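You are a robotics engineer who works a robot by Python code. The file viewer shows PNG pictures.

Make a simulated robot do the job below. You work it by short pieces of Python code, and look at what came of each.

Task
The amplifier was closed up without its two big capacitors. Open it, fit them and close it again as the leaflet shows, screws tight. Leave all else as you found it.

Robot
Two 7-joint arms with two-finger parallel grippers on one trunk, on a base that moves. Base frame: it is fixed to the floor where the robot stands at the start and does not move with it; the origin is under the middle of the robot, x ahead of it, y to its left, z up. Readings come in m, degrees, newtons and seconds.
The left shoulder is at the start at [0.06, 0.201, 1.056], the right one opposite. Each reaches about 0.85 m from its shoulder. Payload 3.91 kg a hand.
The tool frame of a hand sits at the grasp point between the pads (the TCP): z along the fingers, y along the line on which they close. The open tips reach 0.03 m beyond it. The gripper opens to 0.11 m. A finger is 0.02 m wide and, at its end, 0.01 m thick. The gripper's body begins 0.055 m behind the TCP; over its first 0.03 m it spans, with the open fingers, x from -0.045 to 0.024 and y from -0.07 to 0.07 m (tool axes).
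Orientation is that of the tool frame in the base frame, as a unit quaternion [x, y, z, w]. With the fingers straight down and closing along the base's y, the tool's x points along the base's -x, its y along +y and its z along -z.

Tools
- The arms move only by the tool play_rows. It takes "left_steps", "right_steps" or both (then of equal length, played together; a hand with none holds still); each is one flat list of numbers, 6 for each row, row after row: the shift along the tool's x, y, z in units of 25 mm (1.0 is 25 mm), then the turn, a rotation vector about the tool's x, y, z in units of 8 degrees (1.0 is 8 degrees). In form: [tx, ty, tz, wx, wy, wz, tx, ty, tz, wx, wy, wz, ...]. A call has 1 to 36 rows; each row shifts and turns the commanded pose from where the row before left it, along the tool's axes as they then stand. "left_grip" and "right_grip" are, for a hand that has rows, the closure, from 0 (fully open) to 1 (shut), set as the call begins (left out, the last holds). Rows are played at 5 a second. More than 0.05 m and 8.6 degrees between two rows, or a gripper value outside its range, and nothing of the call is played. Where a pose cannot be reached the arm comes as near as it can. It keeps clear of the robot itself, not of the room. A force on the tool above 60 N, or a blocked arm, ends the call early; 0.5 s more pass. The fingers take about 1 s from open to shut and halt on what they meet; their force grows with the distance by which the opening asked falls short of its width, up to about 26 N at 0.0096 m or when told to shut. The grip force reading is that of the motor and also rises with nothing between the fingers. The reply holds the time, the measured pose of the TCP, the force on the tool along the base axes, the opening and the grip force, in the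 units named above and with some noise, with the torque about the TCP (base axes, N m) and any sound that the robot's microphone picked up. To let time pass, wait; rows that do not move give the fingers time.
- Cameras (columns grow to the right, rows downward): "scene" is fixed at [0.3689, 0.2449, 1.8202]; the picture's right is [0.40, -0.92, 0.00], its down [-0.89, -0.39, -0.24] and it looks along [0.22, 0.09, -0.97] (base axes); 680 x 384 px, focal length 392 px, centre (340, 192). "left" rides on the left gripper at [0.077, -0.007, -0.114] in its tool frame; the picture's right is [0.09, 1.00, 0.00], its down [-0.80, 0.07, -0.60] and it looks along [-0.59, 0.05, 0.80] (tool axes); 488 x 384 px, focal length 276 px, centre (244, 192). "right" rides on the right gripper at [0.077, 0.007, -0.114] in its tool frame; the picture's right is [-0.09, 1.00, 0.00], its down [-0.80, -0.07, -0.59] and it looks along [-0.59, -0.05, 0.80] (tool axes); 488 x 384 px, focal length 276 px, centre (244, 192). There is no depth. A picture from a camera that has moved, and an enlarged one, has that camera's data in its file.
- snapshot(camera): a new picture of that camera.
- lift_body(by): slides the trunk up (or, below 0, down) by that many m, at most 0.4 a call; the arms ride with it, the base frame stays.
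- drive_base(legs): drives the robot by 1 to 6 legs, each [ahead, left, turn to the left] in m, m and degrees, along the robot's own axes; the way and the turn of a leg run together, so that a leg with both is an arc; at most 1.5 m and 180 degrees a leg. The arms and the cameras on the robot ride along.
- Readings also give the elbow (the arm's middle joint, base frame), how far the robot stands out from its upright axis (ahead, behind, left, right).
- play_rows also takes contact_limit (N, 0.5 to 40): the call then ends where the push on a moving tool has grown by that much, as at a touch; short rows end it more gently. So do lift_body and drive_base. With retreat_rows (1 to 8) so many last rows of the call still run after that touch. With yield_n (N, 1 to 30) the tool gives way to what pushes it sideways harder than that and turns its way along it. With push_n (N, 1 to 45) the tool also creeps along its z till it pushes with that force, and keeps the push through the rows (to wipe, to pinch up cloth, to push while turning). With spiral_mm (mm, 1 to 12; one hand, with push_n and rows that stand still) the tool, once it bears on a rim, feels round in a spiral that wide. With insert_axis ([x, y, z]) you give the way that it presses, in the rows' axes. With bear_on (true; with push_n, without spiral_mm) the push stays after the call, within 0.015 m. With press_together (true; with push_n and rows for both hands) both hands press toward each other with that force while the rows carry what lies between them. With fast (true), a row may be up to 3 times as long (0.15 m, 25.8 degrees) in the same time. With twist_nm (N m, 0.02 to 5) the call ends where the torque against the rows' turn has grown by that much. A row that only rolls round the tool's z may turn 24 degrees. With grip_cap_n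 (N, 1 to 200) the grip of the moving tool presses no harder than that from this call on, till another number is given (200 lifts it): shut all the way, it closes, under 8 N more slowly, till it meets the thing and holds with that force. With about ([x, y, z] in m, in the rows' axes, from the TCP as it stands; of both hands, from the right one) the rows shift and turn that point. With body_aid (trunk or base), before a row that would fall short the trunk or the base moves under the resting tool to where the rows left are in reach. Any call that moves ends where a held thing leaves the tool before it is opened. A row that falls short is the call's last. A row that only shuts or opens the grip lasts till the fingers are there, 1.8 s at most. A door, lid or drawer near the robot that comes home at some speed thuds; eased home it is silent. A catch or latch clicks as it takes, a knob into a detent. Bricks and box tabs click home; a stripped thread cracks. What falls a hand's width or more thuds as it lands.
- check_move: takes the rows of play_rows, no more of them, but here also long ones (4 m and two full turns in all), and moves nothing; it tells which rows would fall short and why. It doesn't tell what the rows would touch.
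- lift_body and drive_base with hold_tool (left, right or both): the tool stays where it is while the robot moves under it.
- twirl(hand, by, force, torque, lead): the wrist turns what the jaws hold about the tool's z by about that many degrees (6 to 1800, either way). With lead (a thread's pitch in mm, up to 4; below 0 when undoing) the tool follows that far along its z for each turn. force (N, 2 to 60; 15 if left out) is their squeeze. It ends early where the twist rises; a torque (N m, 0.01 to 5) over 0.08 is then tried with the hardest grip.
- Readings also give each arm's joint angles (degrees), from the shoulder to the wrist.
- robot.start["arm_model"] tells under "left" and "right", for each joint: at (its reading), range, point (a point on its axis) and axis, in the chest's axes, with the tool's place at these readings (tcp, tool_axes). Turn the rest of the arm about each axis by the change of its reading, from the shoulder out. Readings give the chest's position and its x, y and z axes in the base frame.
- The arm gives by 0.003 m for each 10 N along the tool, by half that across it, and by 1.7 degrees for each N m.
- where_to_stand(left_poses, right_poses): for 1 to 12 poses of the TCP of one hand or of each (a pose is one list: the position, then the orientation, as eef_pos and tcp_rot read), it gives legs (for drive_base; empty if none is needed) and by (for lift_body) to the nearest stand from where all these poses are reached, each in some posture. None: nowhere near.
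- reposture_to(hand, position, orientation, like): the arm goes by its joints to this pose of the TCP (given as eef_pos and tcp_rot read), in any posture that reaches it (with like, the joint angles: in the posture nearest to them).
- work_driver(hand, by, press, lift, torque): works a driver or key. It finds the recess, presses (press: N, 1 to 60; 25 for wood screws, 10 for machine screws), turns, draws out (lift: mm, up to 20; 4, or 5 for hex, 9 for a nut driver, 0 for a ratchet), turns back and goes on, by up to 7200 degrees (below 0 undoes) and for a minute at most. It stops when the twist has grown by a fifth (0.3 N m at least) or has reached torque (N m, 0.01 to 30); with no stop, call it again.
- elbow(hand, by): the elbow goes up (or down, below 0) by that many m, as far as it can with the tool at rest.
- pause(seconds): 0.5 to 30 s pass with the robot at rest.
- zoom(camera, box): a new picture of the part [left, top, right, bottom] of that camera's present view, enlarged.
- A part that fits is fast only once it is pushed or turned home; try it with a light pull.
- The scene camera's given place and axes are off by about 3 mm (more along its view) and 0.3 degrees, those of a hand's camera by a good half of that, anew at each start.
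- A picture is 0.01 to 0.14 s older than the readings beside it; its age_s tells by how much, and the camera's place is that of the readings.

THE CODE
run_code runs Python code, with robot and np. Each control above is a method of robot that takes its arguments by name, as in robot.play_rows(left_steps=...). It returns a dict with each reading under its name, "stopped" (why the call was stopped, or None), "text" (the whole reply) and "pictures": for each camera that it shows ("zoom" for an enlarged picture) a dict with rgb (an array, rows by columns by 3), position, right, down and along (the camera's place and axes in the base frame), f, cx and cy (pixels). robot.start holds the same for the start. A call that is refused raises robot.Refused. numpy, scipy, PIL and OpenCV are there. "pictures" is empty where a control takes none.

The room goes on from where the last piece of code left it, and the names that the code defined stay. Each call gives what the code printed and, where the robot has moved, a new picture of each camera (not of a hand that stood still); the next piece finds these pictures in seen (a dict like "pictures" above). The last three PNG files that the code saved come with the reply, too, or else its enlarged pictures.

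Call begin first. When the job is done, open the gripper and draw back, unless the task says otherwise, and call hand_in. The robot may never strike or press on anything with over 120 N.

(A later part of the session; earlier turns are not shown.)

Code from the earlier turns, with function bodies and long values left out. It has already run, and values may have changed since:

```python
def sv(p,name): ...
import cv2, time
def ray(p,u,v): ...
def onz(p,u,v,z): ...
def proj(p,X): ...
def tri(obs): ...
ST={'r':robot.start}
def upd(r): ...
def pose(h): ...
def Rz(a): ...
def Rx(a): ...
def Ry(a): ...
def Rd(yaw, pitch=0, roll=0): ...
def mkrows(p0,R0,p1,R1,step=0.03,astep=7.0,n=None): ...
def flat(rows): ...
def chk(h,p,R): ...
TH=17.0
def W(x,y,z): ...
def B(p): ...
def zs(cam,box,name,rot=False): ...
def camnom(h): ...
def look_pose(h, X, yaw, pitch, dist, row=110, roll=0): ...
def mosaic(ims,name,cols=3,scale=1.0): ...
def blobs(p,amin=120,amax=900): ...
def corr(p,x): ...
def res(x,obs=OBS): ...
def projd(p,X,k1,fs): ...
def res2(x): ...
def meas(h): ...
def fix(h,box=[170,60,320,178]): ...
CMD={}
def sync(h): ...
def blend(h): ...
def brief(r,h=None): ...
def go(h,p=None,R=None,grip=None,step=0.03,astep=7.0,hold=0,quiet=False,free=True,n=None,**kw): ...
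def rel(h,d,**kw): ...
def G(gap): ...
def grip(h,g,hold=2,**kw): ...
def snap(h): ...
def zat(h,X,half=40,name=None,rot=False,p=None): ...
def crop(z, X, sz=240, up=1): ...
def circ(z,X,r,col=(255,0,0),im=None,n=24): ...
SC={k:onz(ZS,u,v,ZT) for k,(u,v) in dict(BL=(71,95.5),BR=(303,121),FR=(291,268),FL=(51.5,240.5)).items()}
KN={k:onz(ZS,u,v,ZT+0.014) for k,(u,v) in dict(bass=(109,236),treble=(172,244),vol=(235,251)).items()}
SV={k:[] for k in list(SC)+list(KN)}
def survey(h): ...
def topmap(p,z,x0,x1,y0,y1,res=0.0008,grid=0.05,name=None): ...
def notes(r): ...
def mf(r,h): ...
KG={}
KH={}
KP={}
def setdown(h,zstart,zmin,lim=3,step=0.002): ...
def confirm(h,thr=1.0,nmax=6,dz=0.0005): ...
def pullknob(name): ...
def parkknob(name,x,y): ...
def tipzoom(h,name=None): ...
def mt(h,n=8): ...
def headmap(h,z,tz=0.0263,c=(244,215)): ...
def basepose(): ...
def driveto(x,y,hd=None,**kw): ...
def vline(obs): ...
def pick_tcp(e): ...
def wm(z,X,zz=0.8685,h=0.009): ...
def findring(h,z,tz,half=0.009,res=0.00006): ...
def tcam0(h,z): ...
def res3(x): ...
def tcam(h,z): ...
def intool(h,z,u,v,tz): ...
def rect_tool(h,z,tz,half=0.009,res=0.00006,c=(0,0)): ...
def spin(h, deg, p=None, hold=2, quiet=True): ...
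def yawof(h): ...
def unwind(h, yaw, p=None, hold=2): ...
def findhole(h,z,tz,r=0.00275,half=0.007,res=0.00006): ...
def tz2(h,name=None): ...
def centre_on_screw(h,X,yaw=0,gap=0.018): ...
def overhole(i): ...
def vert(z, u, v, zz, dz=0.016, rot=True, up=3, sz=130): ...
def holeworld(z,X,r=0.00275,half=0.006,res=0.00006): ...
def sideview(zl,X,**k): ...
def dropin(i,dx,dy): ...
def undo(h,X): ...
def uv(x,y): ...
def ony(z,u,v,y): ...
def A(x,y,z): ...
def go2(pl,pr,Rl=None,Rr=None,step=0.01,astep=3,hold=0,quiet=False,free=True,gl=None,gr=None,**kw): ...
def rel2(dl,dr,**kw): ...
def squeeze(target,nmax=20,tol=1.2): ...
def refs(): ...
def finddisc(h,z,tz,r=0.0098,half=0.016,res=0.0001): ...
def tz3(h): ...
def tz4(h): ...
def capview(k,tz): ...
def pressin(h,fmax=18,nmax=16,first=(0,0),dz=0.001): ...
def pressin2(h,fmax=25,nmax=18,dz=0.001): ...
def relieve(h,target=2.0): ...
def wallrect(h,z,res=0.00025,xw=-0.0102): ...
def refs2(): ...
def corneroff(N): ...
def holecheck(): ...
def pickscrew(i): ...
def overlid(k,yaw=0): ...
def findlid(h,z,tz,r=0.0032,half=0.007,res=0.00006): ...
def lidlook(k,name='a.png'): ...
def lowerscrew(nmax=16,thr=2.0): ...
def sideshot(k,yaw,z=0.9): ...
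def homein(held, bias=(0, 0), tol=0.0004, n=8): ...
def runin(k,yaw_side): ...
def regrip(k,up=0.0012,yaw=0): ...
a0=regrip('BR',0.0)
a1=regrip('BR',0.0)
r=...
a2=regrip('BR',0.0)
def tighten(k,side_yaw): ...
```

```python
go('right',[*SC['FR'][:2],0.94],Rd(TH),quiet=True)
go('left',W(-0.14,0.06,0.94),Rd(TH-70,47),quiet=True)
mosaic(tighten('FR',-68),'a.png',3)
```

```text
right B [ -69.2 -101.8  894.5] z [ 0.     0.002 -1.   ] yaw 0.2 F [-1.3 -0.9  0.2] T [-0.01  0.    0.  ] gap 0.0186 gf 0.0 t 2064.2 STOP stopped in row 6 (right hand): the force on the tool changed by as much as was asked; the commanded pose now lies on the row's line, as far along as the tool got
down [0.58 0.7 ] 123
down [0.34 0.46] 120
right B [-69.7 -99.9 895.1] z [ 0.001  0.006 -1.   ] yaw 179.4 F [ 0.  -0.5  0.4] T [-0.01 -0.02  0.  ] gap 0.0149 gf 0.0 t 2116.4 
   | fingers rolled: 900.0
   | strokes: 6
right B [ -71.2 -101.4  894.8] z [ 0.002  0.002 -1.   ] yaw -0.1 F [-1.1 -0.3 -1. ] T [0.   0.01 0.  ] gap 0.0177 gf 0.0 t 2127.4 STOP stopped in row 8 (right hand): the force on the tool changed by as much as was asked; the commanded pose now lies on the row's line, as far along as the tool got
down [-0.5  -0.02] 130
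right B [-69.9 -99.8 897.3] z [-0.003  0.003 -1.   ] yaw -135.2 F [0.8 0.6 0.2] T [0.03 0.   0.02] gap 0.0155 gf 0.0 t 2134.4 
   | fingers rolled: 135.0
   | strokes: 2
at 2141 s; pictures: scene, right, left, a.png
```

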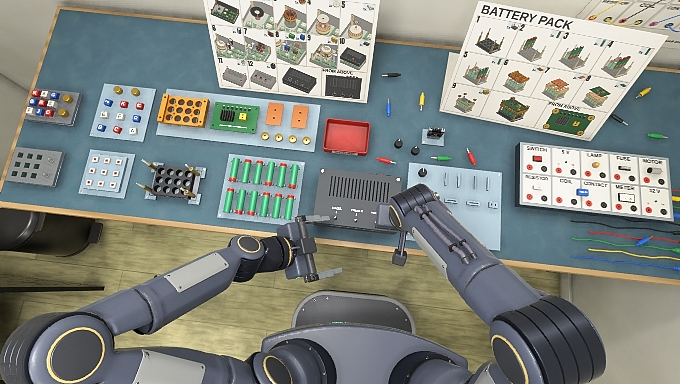

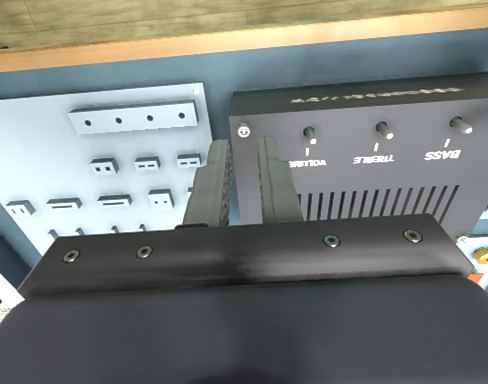

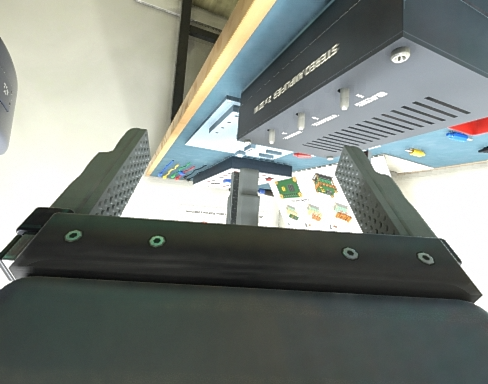

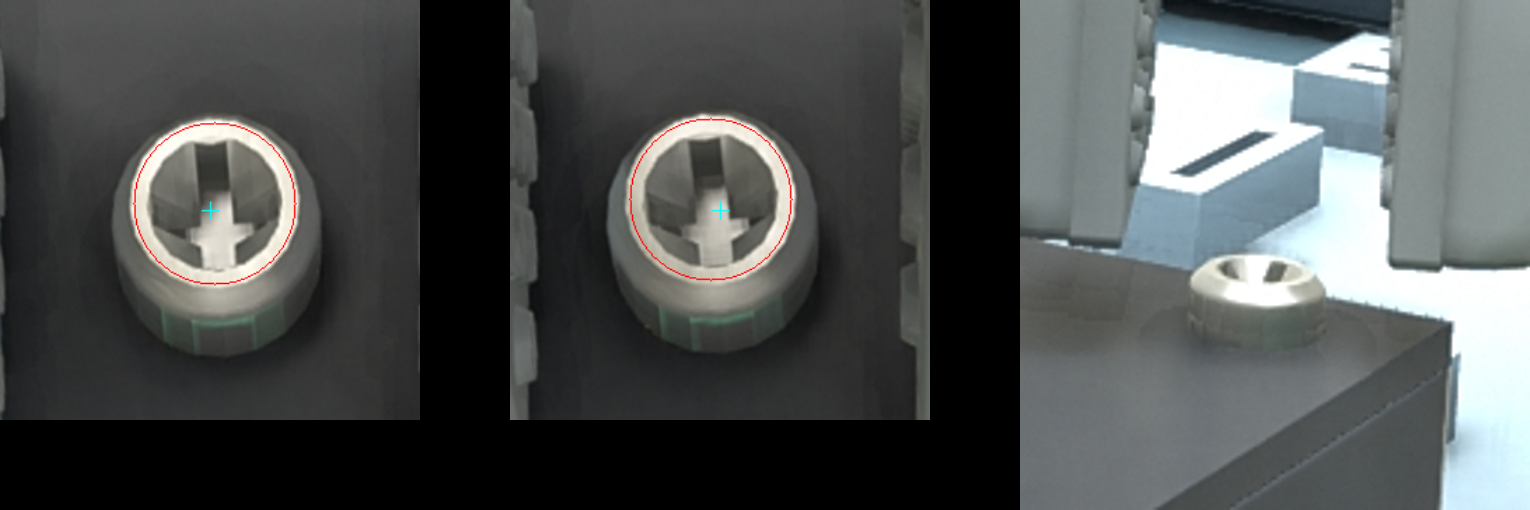

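```python
import inspect
print({k:(np.round(B(v[0]),4)) for k,v in KP.items()})
print({k:(np.round(B(v[0]),4)) for k,v in KG.items()})
print(KN)
r=robot.snapshot(camera='scene')
from PIL import Image
Image.fromarray(r['pictures']['scene']['rgb']).save('now_scene.png')
```

```text
{'vol': array([ 0.0921, -0.1723,  0.8404]), 'treble': array([ 0.1697, -0.1021,  0.8313]), 'bass': array([ 0.1548, -0.1502,  0.8324])}
{'vol': array([-0.064 , -0.055 ,  0.8991]), 'treble': array([-0.0628, -0.0042,  0.8988]), 'bass': array([-0.0613,  0.0457,  0.8989])}
{'bass': array([0.5104, 0.3149, 0.8792]), 'treble': array([0.5245, 0.2661, 0.8795]), 'vol': array([0.5389, 0.2177, 0.8795])}
at 2141 s; pictures: now_scene.png
```

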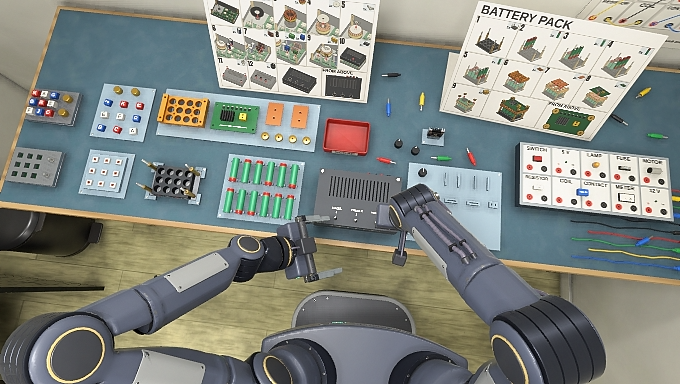

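```python
z1=robot.zoom(camera='scene',box=[205,50,375,110])['pictures']['zoom']; sv(z1,'leaf_end.png')
z2=robot.zoom(camera='scene',box=[380,120,480,190])['pictures']['zoom']; sv(z2,'knobs_parked.png')
print(np.round(B(CMD['right'][0]),4), np.round(B(CMD['left'][0]),4))
print(ST['r']['right_joints'] if 'right_joints' in ST['r'] else [k for k in ST['r'].keys()])
mosaic([KH['vol'],KH['treble'],KH['bass']],'kh.png',3)
```

```text
[-0.0711 -0.1007  0.9323] [-0.1399  0.0603  0.94  ]
['stopped', 'text', 'time', 'left_eef_pos', 'left_tcp_rot', 'left_force', 'left_ft_torque', 'left_finger_gap', 'left_gripper_force', 'left_joint angles', 'left_elbow', 'right_eef_pos', 'right_tcp_rot', 'right_force', 'right_ft_torque', 'right_finger_gap', 'right_gripper_force', 'right_joint angles', 'right_elbow', "right joints allow a turn about the tool's z of", 'trunk travel left (down, up)', 'robot x, y, heading', 'stands out', 'chest position', 'chest axes', 'pictures']
at 2141 s; pictures: leaf_end.png, knobs_parked.png, kh.png
```

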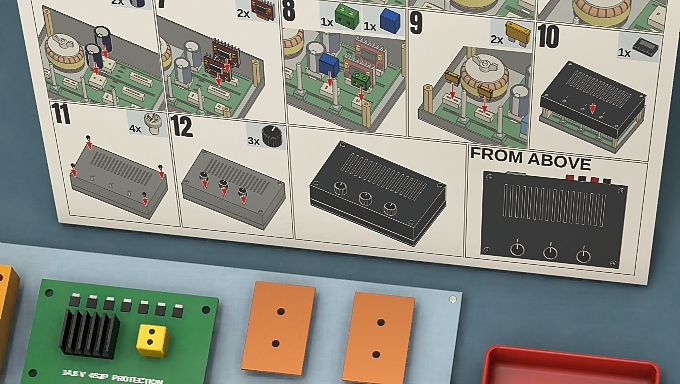

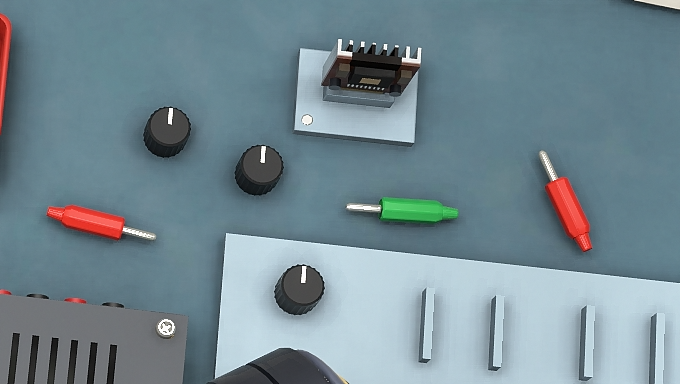

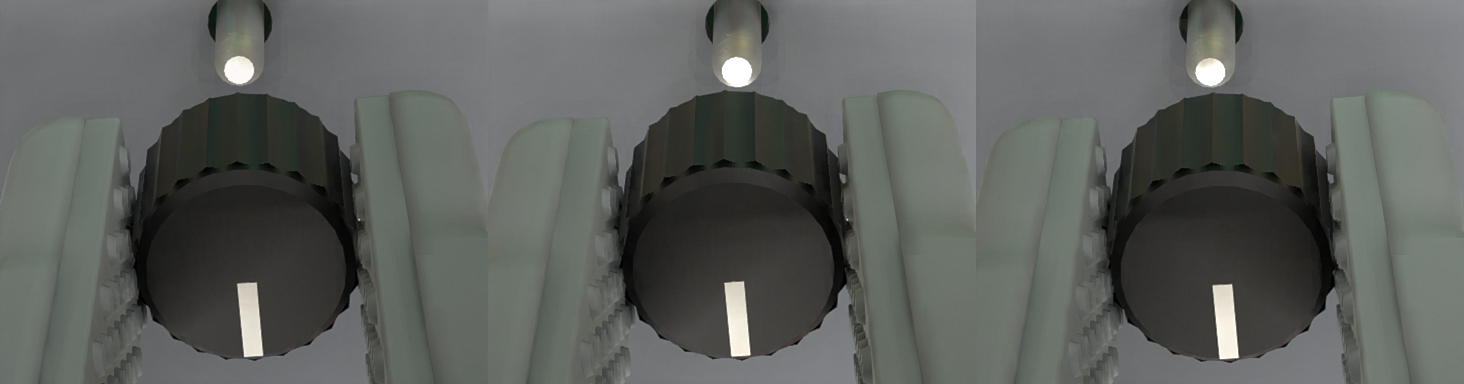

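```python
rel('left',(0,0,0.03),quiet=True)
r=go('left',W(-0.07,0.19,0.96),Rd(TH-88,45))
r=rel('right',(0,0,0.02),quiet=True)
p=B(KP['vol'][0])
r=go('right',W(p[0],p[1],0.95),Rd(TH),grip=G(0.036))
r=go('right',W(p[0],p[1],0.865),Rd(TH),hold=2)
z=tipzoom('right','t.png')
# knob top height in tool: mat knob top ~ 0.8404-0.899+0.8805
ztop=0.8404-0.899+0.880
tz=B(pose('right')[0])[2]-ztop
print(tz)
z=zat('right',W(p[0],p[1],ztop),45,'k.png')
c,s,im=finddisc('right',z,tz); print(c*1000,s); Image.fromarray(im).save('d.png')
```

```text
left B [-69.9 193.6 958.6] z [ 0.025 -0.707 -0.707] yaw -88.0 F [-0.4  0.7  0.3] T [ 0.02  0.02 -0.01] gap 0.1094 gf 0.2 t 2143.0 
right B [  91.5 -171.2  950.8] z [ 0.001  0.006 -1.   ] yaw -0.1 F [-0.7  0.5 -0.2] T [-0.02 -0.02 -0.01] gap 0.0363 gf 0.0 t 2145.3 
right B [  92.8 -174.7  863.2] z [ 0.003  0.004 -1.   ] yaw -0.2 F [ 0.1  0.5 -0.3] T [-0.01  0.01 -0.04] gap 0.0363 gf 0.1 t 2146.5 
0.04179999999999995
[-3.1 -8.9] (0.02, 9.21)
at 2147 s; pictures: scene, right, left, t.png, k.png, d.png
```

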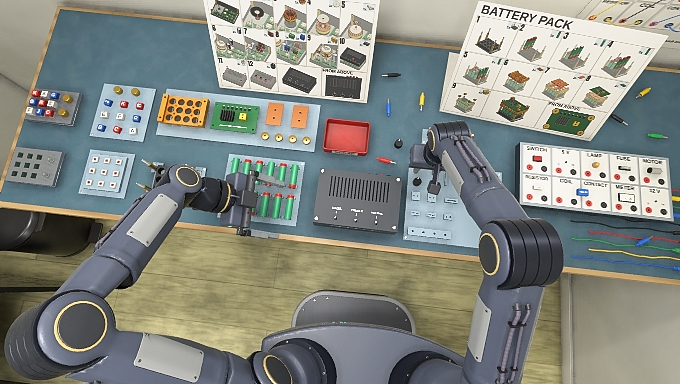

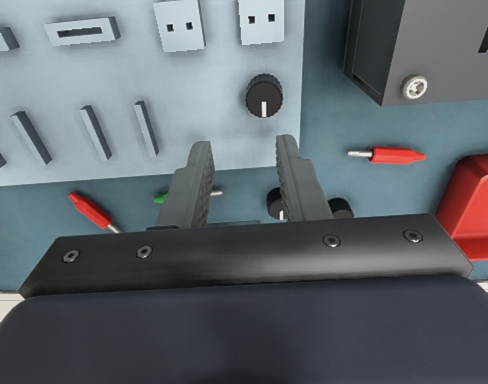

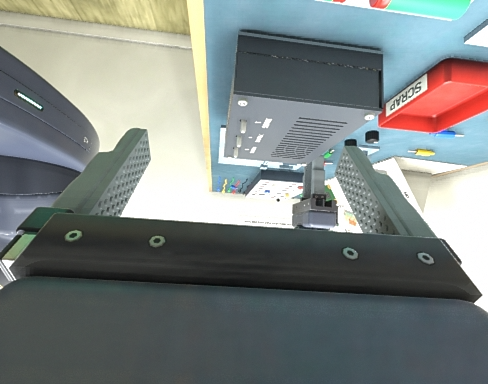

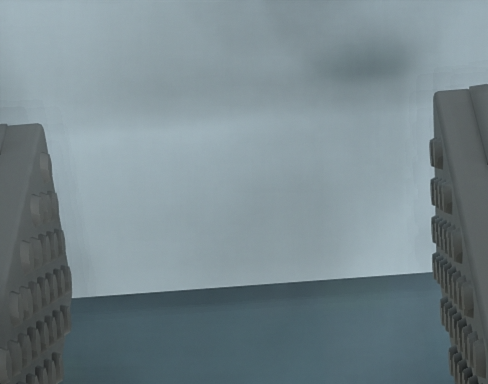

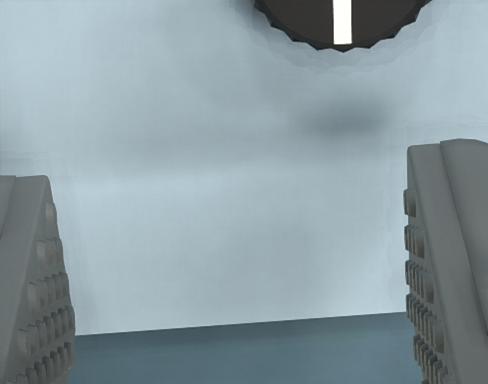

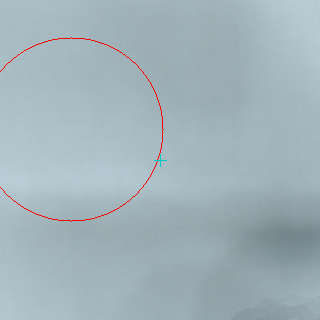

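```python
p=snap('right')
X=onz(p,264,99,0.8215); print(np.round(B(X)*1000,1))
z=zat('right',X,45,'k.png')
tz=B(pose('right')[0])[2]-0.8215
im,xs=rect_tool('right',z,tz,0.05,0.0002); Image.fromarray(im).save('d.png')
for (u,v) in [(167,129),(259,167),(300,286)]:
    print(np.round(B(onz(z2,u,v,0.815))*1000,1))
print(KP)
```

```text
[  65.1 -159.9  821.5]
[176.1 -95.5 815. ]
[ 161.2 -142.2  815. ]
[ 102.2 -166.1  815. ]
{'vol': (array([0.7225, 0.1512, 0.8404]), array([[-0.9563, -0.2924,  0.0002],
       [-0.2924,  0.9563, -0.0011],
       [ 0.0002, -0.0011, -1.    ]])), 'treble': (array([0.7761, 0.241 , 0.8313]), array([[-0.9556, -0.2946,  0.0013],
       [-0.2946,  0.9556, -0.0018],
       [-0.0007, -0.0021, -1.    ]]), array([0.7755, 0.2397, 0.8318])), 'bass': (array([0.776 , 0.1906, 0.8324]), array([[-0.9562, -0.2926,  0.0013],
       [-0.2926,  0.9562, -0.0001],
       [-0.0013, -0.0004, -1.    ]]), array([0.7749, 0.1905, 0.8329]))}
at 2147 s; pictures: k.png, d.png
```

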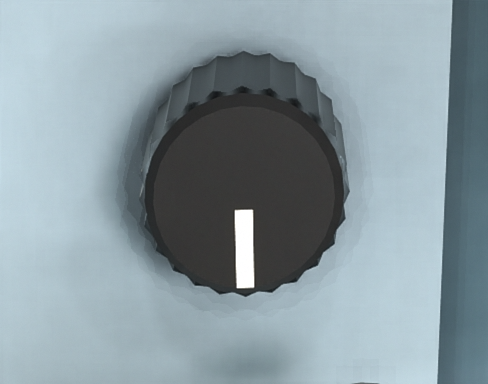

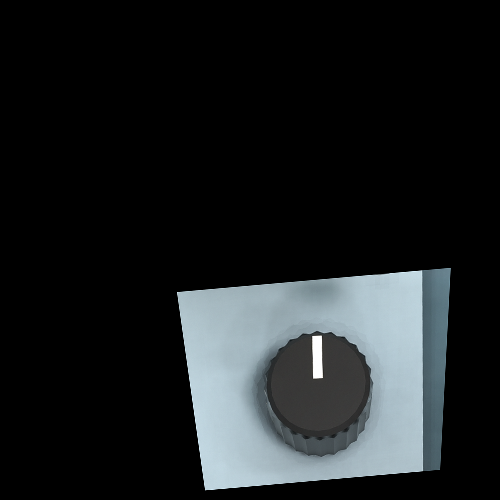

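```python
z3=robot.zoom(camera='scene',box=[380,120,480,190])['pictures']['zoom']
z4=robot.zoom(camera='scene',box=[380,150,520,260])['pictures']['zoom']
mosaic([z2,z3],'cmp.png',2); sv(z4,'mat.png')
print(ST['r']['text'])
```

```text
time: 2146.5
left_eef_pos: [0.4607, 0.4535, 0.9588]
left_tcp_rot: [0.537, 0.752, -0.222, 0.313]
left_force: [0.4, 0.0, 1.1]
left_mean force: [0.05, 0.24, -0.11]
left_ft_torque: [0.01, -0.01, 0.0]
left_finger_gap: 0.1094
left_gripper_force: 0.1
left_joint angles: [45.8, 27.3, 27.6, 104.2, 13.4, 59.5, -116.5]
left_elbow: [0.173, 0.5336, 1.3038]
right_eef_pos: [0.7238, 0.1491, 0.8632]
right_tcp_rot: [-0.146, 0.989, 0.002, 0.001]
right_force: [-0.1, 0.5, -0.3]
right_mean force: [0.23, 0.07, -0.44]
right_ft_torque: [-0.01, 0.01, -0.04]
right_finger_gap: 0.0363
right_gripper_force: 0.1
right_joint angles: [-18.3, 57.3, -17.2, 74.4, -6.6, 52.2, 13.4]
right_elbow: [0.5076, 0.026, 1.2607]
right joints allow a turn about the tool's z of: [190.0, -210.0]
trunk travel left (down, up): [-0.502, 0.088]
robot x, y, heading: [0.1361, 0.0921, 17.6]
stands out: [0.624, 0.287, 0.479, 0.29]
chest position: [0.1396, 0.0955, 1.0569]
chest axes: [[0.9528, 0.3035, -0.0021], [-0.3035, 0.9528, -0.0008], [0.0018, 0.0014, 1.0]]
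at 2147 s; pictures: cmp.png, mat.png
```

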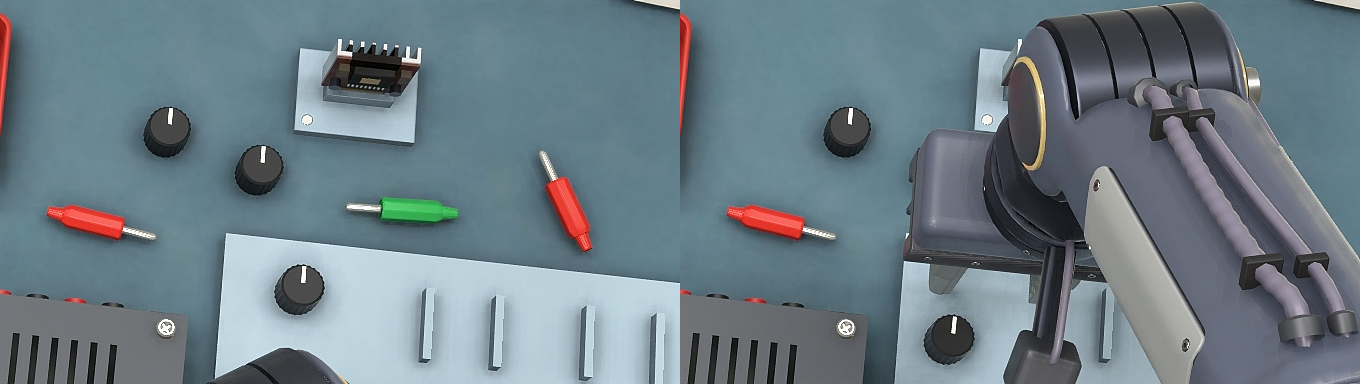

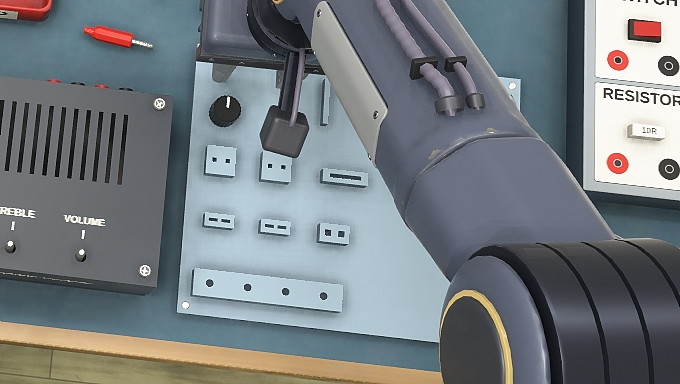

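```python
print(np.round(B(onz(p,383,103,0.865))*1000,1))
def knobxy(h,X,name=None):
    """centre of the knob's top near X (world), from the hand camera"""
    z=zat(h,X,45)
    P,R=pose(h); Xt=R.T@(X-P)
    zt=tcam(h,z); half=0.016; res=0.0001; r=0.0098
    im,xs=rect_tool(h,z,Xt[2],half,res,c=(Xt[0],Xt[1]))
    g=cv2.cvtColor(im,cv2.COLOR_RGB2GRAY).astype(np.float32)
    return im,xs,Xt
r=go('right',W(0.065,-0.160,0.875),Rd(TH),step=0.01,hold=3,grip=G(0.032))
X=W(0.065,-0.160,0.823)
z=zat('right',X,45,'k.png')
tz=B(pose('right')[0])[2]-0.823
c,s,im=finddisc('right',z,tz); print(c*1000,s); Image.fromarray(im).save('d.png')
```

```text
[  56.8 -113.4  865. ]
right B [  65.1 -160.1  875.9] z [ 0.005  0.003 -1.   ] yaw -0.1 F [-0.1  0.2 -0.3] T [ 0.02  0.02 -0.02] gap 0.0326 gf 0.0 t 2148.0 
[-0.4  0.6] (0.16, 9.31)
at 2148 s; pictures: scene, right, k.png, d.png
```

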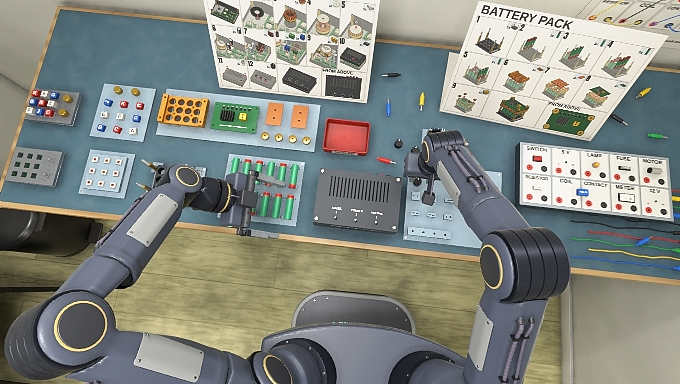

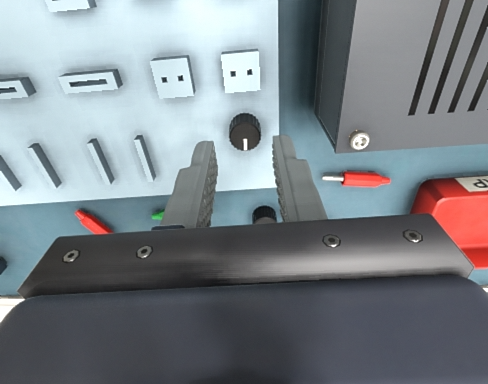

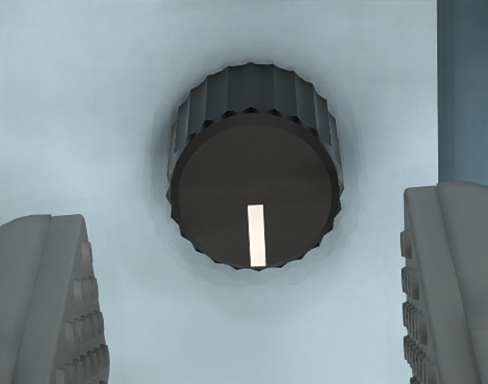

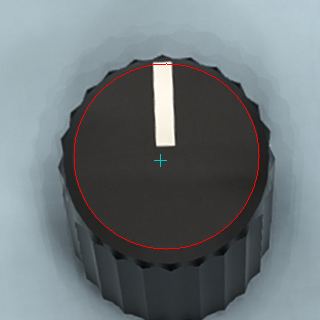

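```python
r=go('right',W(0.0655,-0.1595,0.855),step=0.006,hold=2,contact_limit=4)
z=tipzoom('right','t0.png')
r=go('right',W(0.0655,-0.1595,0.8408),step=0.004,hold=2,contact_limit=4)
za=tipzoom('right')
r=grip('right',1.0,hold=7)
zb=tipzoom('right')
mosaic([z,za,zb,KH['vol']],'t0.png',2)
```

```text
right B [  65.9 -159.3  856.2] z [ 0.003  0.004 -1.   ] yaw -0.1 F [0.1 0.5 0.2] T [0.01 0.01 0.  ] gap 0.0326 gf 0.0 t 2149.4 
right B [  65.  -160.5  840.7] z [ 0.003  0.004 -1.   ] yaw -0.1 F [ 0.3  0.  -0.5] T [ 0.01 -0.04 -0.02] gap 0.0326 gf 0.1 t 2150.8 
right B [  66.1 -158.9  841.6] z [ 0.003  0.004 -1.   ] yaw -0.1 F [0.9 0.1 0.1] T [-0.01 -0.04  0.01] gap 0.021 gf 25.8 t 2153.0
at 2153 s; pictures: scene, right, t0.png
```

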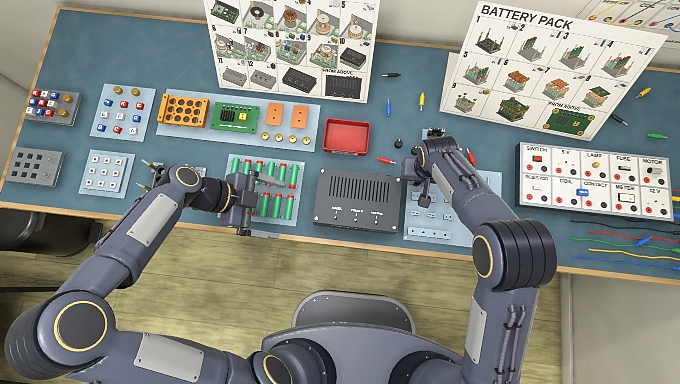

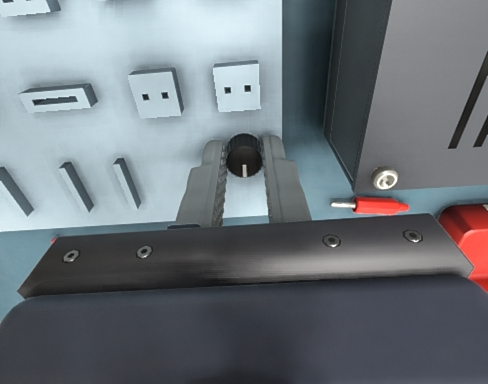

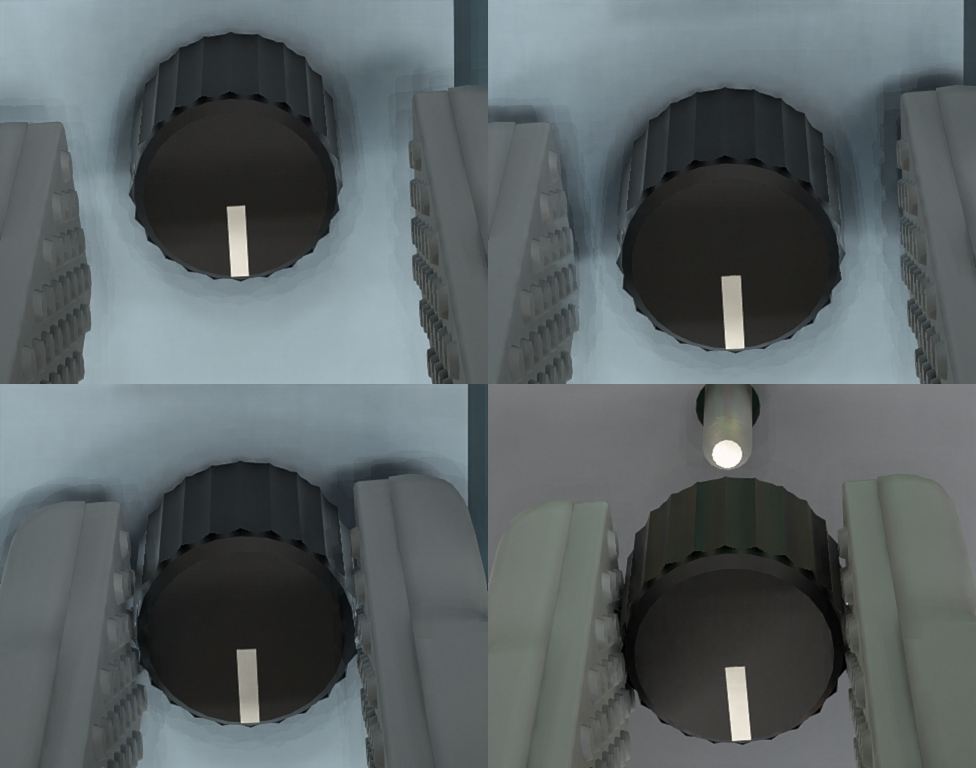

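```python
r=rel('right',(0,0,0.012),step=0.004,quiet=True)
r=go('right',W(0.0655,-0.1595,0.95),step=0.015,quiet=True)
r=go('right',W(-0.0635,-0.055,0.95),step=0.015,quiet=True)
r=go('right',W(-0.0635,-0.055,0.938),step=0.006,hold=3)
za=tipzoom('right')
zl=zat('left',W(-0.0635,-0.055,0.895),28,'l.png',rot=True)
mosaic([za,KH['vol']],'t0.png',2)
```

```text
right B [-65.1 -55.  937.9] z [ 0.003  0.004 -1.   ] yaw -0.1 F [ 0.2 -0.5 -0.5] T [-0.04  0.02  0.  ] gap 0.021 gf 25.7 t 2159.9
at 2160 s; pictures: scene, right, l.png, t0.png
```

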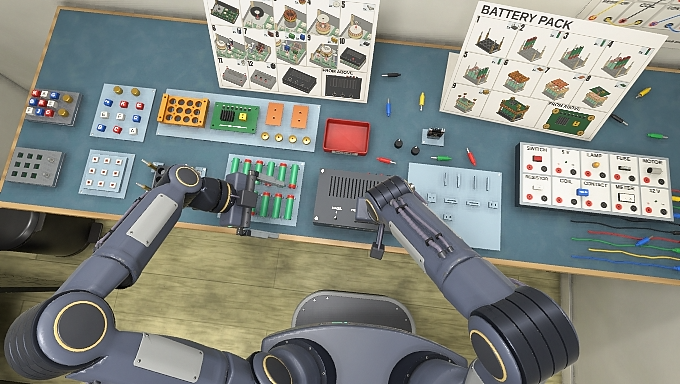

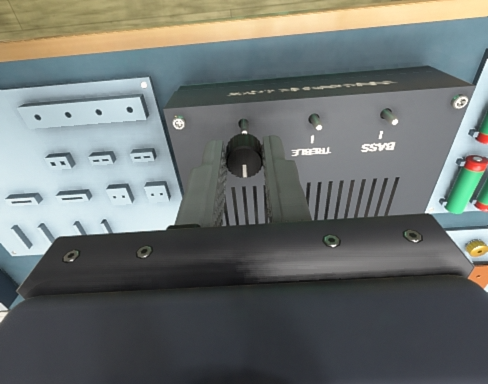

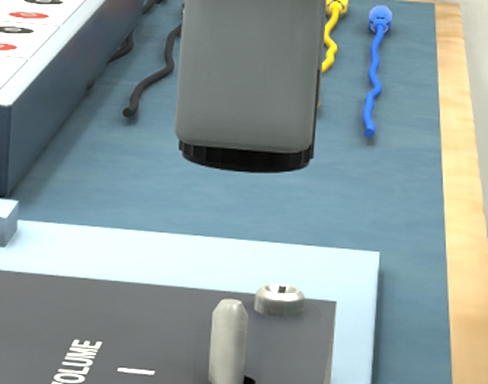

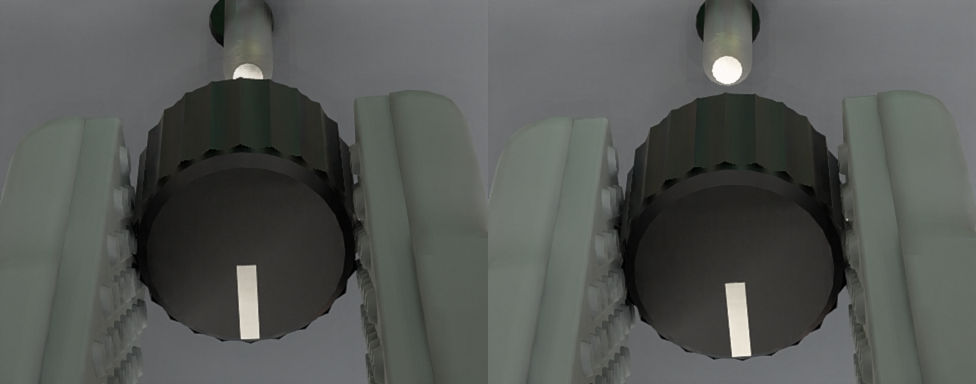

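```python
r=go('right',W(-0.0615,-0.055,0.950),step=0.006,hold=2,quiet=True)
ims=[]; NOW={}
for nm,y in [('vol',-0.055),('treble',-0.0045),('bass',0.046)]:
    r=go('right',W(-0.055,y,0.945),step=0.015,hold=3,quiet=True)
    z=zat('right',W(-0.0625,y,0.868),24); NOW[nm]=z; ims.append(z)
mosaic(ims+[KH['vol'],KH['treble'],KH['bass']],'t0.png',3)
```

```text
at 2165 s; pictures: scene, right, t0.png
```

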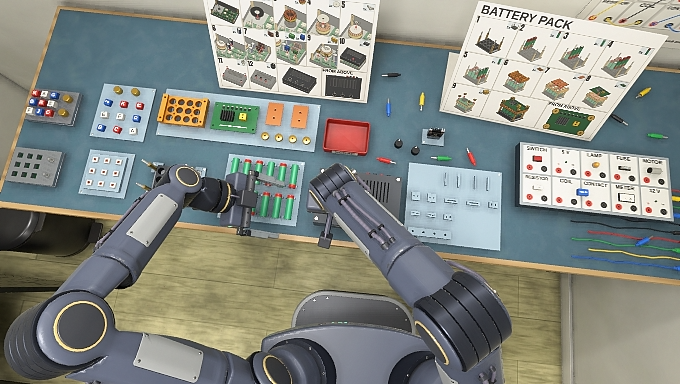

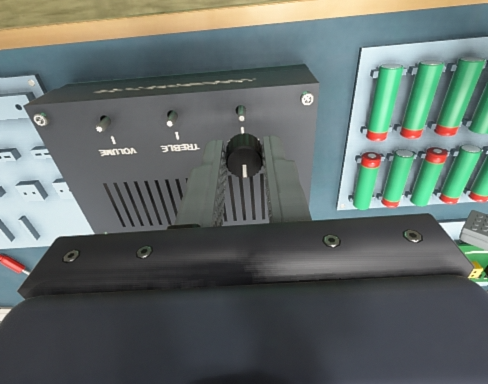

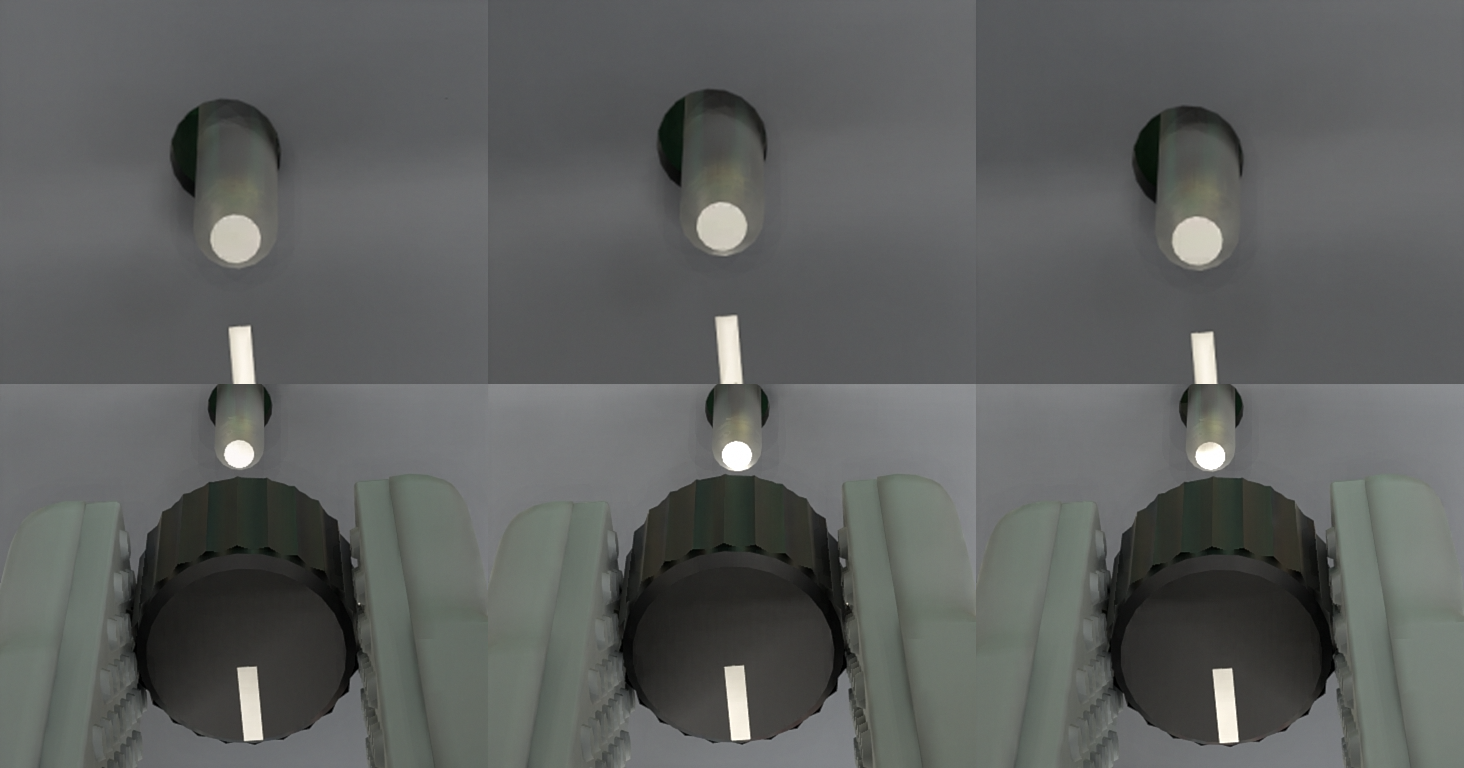

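```python
SH={}
for nm,(u,v) in [('vol',(235.5,238.5)),('treble',(721.5-488,226.5)),('bass',(1197-976,241))]:
    SH[nm]=B(onz(NOW[nm],u,v,0.878)); print(nm,np.round(SH[nm]*1000,1))
for nm in KH:
    c,s,im=finddisc('right',KH[nm],0.018) if False else (None,None,None)
z=tipzoom('right')
c,s,im=finddisc('right',z,0.019); print(c*1000,s); Image.fromarray(im).save('d.png')
r=go('right',W(-0.062,-0.055,0.945),step=0.015,quiet=True)
r=go('right',W(-0.062,-0.055,0.916),step=0.006,hold=3,contact_limit=3)
zl=zat('left',W(-0.0635,-0.055,0.880),24,'l.png',rot=True)
za=tipzoom('right','t0.png')
```

```text
vol [-63.1 -55.7 878. ]
treble [-63.9  -4.9 878. ]
bass [-63.   44.8 878. ]
[-5.1 -8.3] (0.15, 9.21)
right B [-63.7 -54.  916.1] z [ 0.003  0.004 -1.   ] yaw -0.1 F [-0.4 -0.5 -0.7] T [-0.02  0.02 -0.01] gap 0.021 gf 26.0 t 2168.7
at 2169 s; pictures: scene, right, d.png, l.png, t0.png
```

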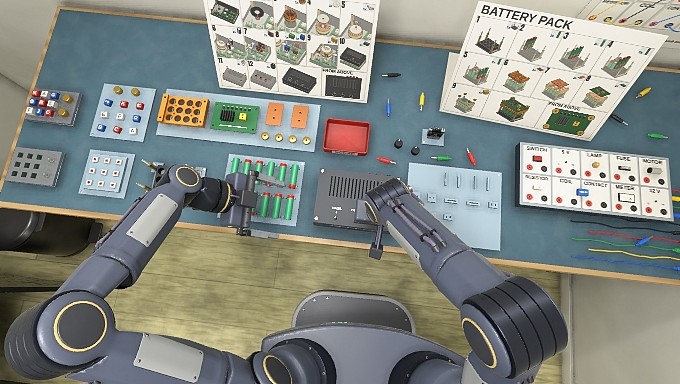

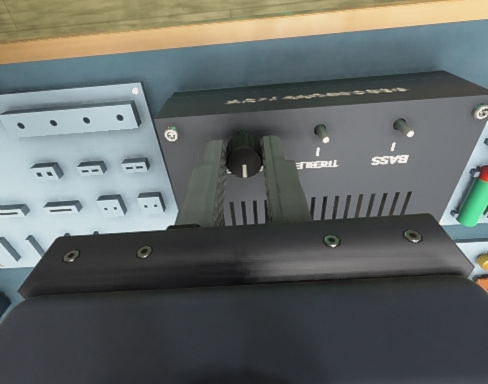

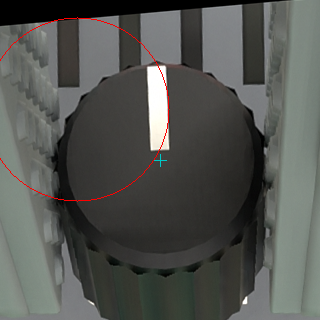

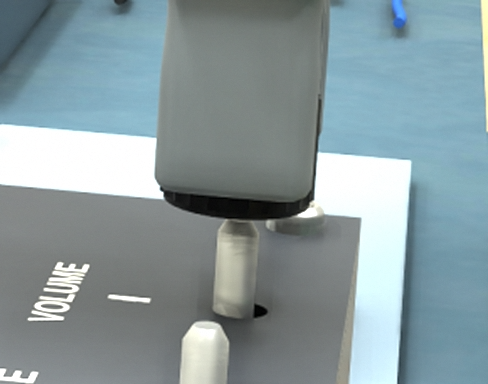

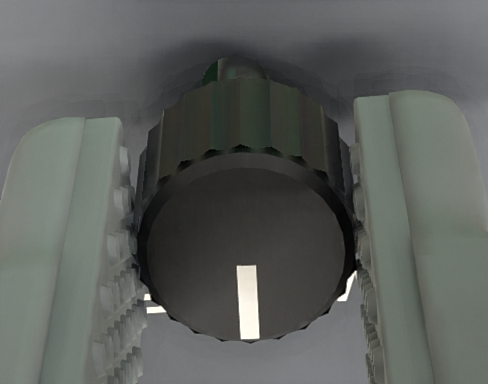

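```python
r=go('right',W(-0.062,-0.055,0.96),step=0.012,hold=2,quiet=True)
ims=[]
for nm in ['vol','treble','bass']:
    ims.append(np.rot90(np.asarray(zat('left',W(SH[nm][0],SH[nm][1],0.869),16 if nm!='bass' else 20)['rgb']),2))
tm=[topmap(NOW[nm],0.865,SH[nm][0]-0.008,SH[nm][0]+0.008,SH[nm][1]-0.008,SH[nm][1]+0.008,res=0.00004,grid=0) for nm in ['vol','treble','bass']]
for t in tm:
    cv2.circle(t,(200,200),75,(255,0,0),1); cv2.drawMarker(t,(200,200),(0,255,255),0,12,1)
mosaic(ims+tm,'t0.png',3)
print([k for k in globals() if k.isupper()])
```

```text
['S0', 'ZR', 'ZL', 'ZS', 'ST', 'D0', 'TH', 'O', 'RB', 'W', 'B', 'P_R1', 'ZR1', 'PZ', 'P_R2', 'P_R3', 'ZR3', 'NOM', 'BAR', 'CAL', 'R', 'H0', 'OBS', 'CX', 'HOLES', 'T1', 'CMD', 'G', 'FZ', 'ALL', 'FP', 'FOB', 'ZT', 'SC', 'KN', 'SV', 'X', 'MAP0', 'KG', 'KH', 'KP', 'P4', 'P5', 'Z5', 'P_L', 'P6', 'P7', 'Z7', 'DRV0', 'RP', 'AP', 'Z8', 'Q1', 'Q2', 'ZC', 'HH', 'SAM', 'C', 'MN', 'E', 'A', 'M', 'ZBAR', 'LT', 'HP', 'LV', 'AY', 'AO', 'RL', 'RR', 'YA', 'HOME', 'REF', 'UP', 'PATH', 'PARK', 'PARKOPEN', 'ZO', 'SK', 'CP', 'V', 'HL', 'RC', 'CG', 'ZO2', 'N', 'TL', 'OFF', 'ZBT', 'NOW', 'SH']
at 2170 s; pictures: scene, right, t0.png
```

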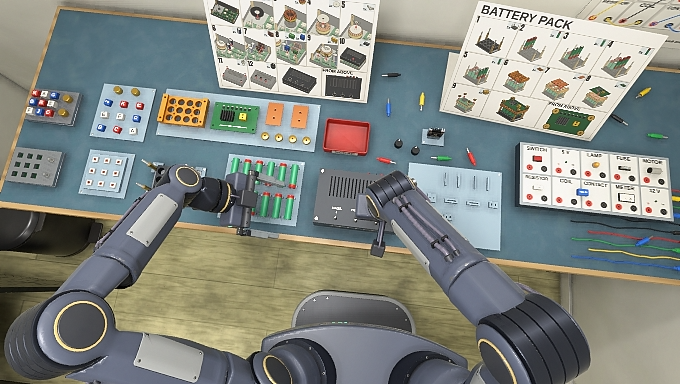

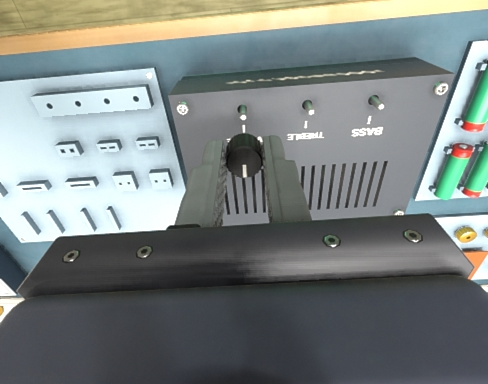

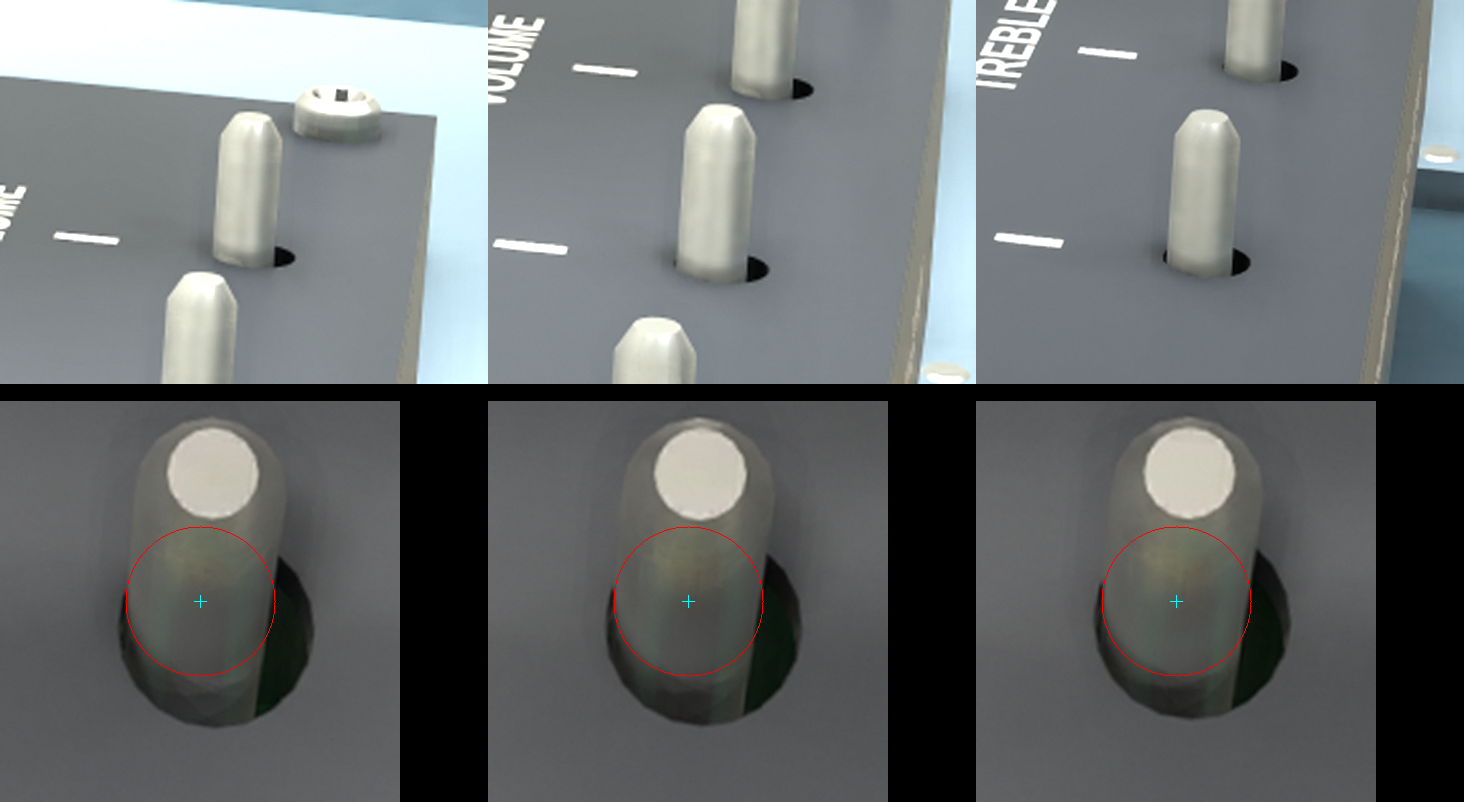

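```python
def desc(v,d=0):
    if isinstance(v,dict):
        if 'rgb' in v: return 'PIC@%s f=%.0f'%(np.round(B(v['position'])*1000),v['f'])
        return {k:desc(x,d+1) for k,x in list(v.items())[:8]}
    if isinstance(v,(list,tuple)): return [desc(x,d+1) for x in v[:6]]
    if isinstance(v,np.ndarray): return np.round(v,4).tolist() if v.size<10 else 'arr%s'%(v.shape,)
    return v if not callable(v) else 'fn'
for k in ['SV','SC','ZS','HH','HP','LV','AY','AO','HOME','REF','ZO','ZO2','TL','OFF','ZBT','LT','RL','RR','YA']:
    print(k,desc(globals()[k]))
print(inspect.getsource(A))
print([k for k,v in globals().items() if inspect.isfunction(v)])
```

```text
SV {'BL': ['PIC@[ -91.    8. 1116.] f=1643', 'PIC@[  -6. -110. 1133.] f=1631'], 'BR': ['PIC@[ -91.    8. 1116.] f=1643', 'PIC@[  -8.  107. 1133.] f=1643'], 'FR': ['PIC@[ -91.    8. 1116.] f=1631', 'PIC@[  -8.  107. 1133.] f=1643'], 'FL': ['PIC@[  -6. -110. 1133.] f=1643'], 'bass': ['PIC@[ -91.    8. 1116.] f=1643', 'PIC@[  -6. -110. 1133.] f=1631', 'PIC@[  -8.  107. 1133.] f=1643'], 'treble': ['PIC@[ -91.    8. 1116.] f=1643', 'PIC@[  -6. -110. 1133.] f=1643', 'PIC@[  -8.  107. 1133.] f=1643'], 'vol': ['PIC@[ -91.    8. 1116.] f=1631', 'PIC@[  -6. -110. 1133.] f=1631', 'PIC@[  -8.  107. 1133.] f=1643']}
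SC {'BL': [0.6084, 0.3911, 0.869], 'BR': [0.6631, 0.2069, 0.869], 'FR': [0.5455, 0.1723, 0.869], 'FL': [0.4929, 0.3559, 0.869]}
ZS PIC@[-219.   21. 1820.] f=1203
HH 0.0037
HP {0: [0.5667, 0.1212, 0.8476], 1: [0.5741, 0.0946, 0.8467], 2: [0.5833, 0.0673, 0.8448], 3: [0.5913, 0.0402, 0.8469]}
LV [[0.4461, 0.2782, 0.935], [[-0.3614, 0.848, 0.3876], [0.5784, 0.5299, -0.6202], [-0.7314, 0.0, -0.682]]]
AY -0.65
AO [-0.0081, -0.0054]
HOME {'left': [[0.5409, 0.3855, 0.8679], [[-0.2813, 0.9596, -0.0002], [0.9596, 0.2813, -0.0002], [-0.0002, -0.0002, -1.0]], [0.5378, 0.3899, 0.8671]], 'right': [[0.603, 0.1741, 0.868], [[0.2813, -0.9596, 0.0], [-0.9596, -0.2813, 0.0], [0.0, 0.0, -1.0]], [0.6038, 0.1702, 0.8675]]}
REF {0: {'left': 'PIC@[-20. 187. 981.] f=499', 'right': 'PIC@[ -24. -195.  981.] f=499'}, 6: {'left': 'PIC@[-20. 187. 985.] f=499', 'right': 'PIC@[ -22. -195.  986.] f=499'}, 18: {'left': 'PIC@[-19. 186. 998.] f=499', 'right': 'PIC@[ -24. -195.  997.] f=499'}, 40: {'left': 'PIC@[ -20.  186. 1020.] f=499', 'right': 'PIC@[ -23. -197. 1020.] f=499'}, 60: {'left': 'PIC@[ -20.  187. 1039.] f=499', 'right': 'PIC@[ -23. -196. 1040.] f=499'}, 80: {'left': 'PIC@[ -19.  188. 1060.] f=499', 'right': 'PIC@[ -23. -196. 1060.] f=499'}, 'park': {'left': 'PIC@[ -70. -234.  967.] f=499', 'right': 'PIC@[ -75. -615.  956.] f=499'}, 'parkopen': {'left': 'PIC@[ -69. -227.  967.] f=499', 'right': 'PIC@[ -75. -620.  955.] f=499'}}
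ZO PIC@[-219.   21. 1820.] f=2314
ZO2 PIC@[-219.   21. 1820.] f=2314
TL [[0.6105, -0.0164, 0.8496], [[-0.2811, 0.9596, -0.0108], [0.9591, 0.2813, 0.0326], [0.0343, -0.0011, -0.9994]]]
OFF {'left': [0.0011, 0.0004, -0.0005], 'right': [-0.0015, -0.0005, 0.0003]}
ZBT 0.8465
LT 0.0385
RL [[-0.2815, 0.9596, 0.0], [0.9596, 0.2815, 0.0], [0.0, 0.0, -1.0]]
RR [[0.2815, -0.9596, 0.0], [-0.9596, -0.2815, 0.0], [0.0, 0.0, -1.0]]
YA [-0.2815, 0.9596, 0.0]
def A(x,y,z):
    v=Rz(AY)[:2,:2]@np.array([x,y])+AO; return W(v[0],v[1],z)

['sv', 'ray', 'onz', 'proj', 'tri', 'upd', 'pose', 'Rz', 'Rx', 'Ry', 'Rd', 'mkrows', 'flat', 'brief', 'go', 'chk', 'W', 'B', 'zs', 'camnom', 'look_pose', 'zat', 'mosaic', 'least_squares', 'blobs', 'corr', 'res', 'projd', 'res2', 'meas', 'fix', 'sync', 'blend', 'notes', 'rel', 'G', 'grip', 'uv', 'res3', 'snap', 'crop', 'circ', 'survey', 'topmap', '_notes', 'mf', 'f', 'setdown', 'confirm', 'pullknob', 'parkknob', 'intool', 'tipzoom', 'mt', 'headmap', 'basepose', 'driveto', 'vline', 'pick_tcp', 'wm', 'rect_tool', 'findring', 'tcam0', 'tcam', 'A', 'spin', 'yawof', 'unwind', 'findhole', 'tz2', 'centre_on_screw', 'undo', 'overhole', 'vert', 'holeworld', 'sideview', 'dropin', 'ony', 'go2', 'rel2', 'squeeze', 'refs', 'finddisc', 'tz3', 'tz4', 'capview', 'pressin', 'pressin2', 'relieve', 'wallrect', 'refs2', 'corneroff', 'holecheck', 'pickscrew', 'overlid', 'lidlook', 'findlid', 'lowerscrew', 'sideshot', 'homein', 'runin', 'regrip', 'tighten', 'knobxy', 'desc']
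at 2170 s; pictures: none, as the robot has not moved
```

```python
ims=[]
for k in ['FL','FR','BL','BR']:
    c=B(SC[k])
    t=topmap(SV[k][0],0.865,c[0]-0.014,c[0]+0.014,c[1]-0.014,c[1]+0.014,res=0.00008,grid=0); ims.append(t)
mosaic(ims,'t0.png',4)
```

```text
at 2170 s; pictures: t0.png
```

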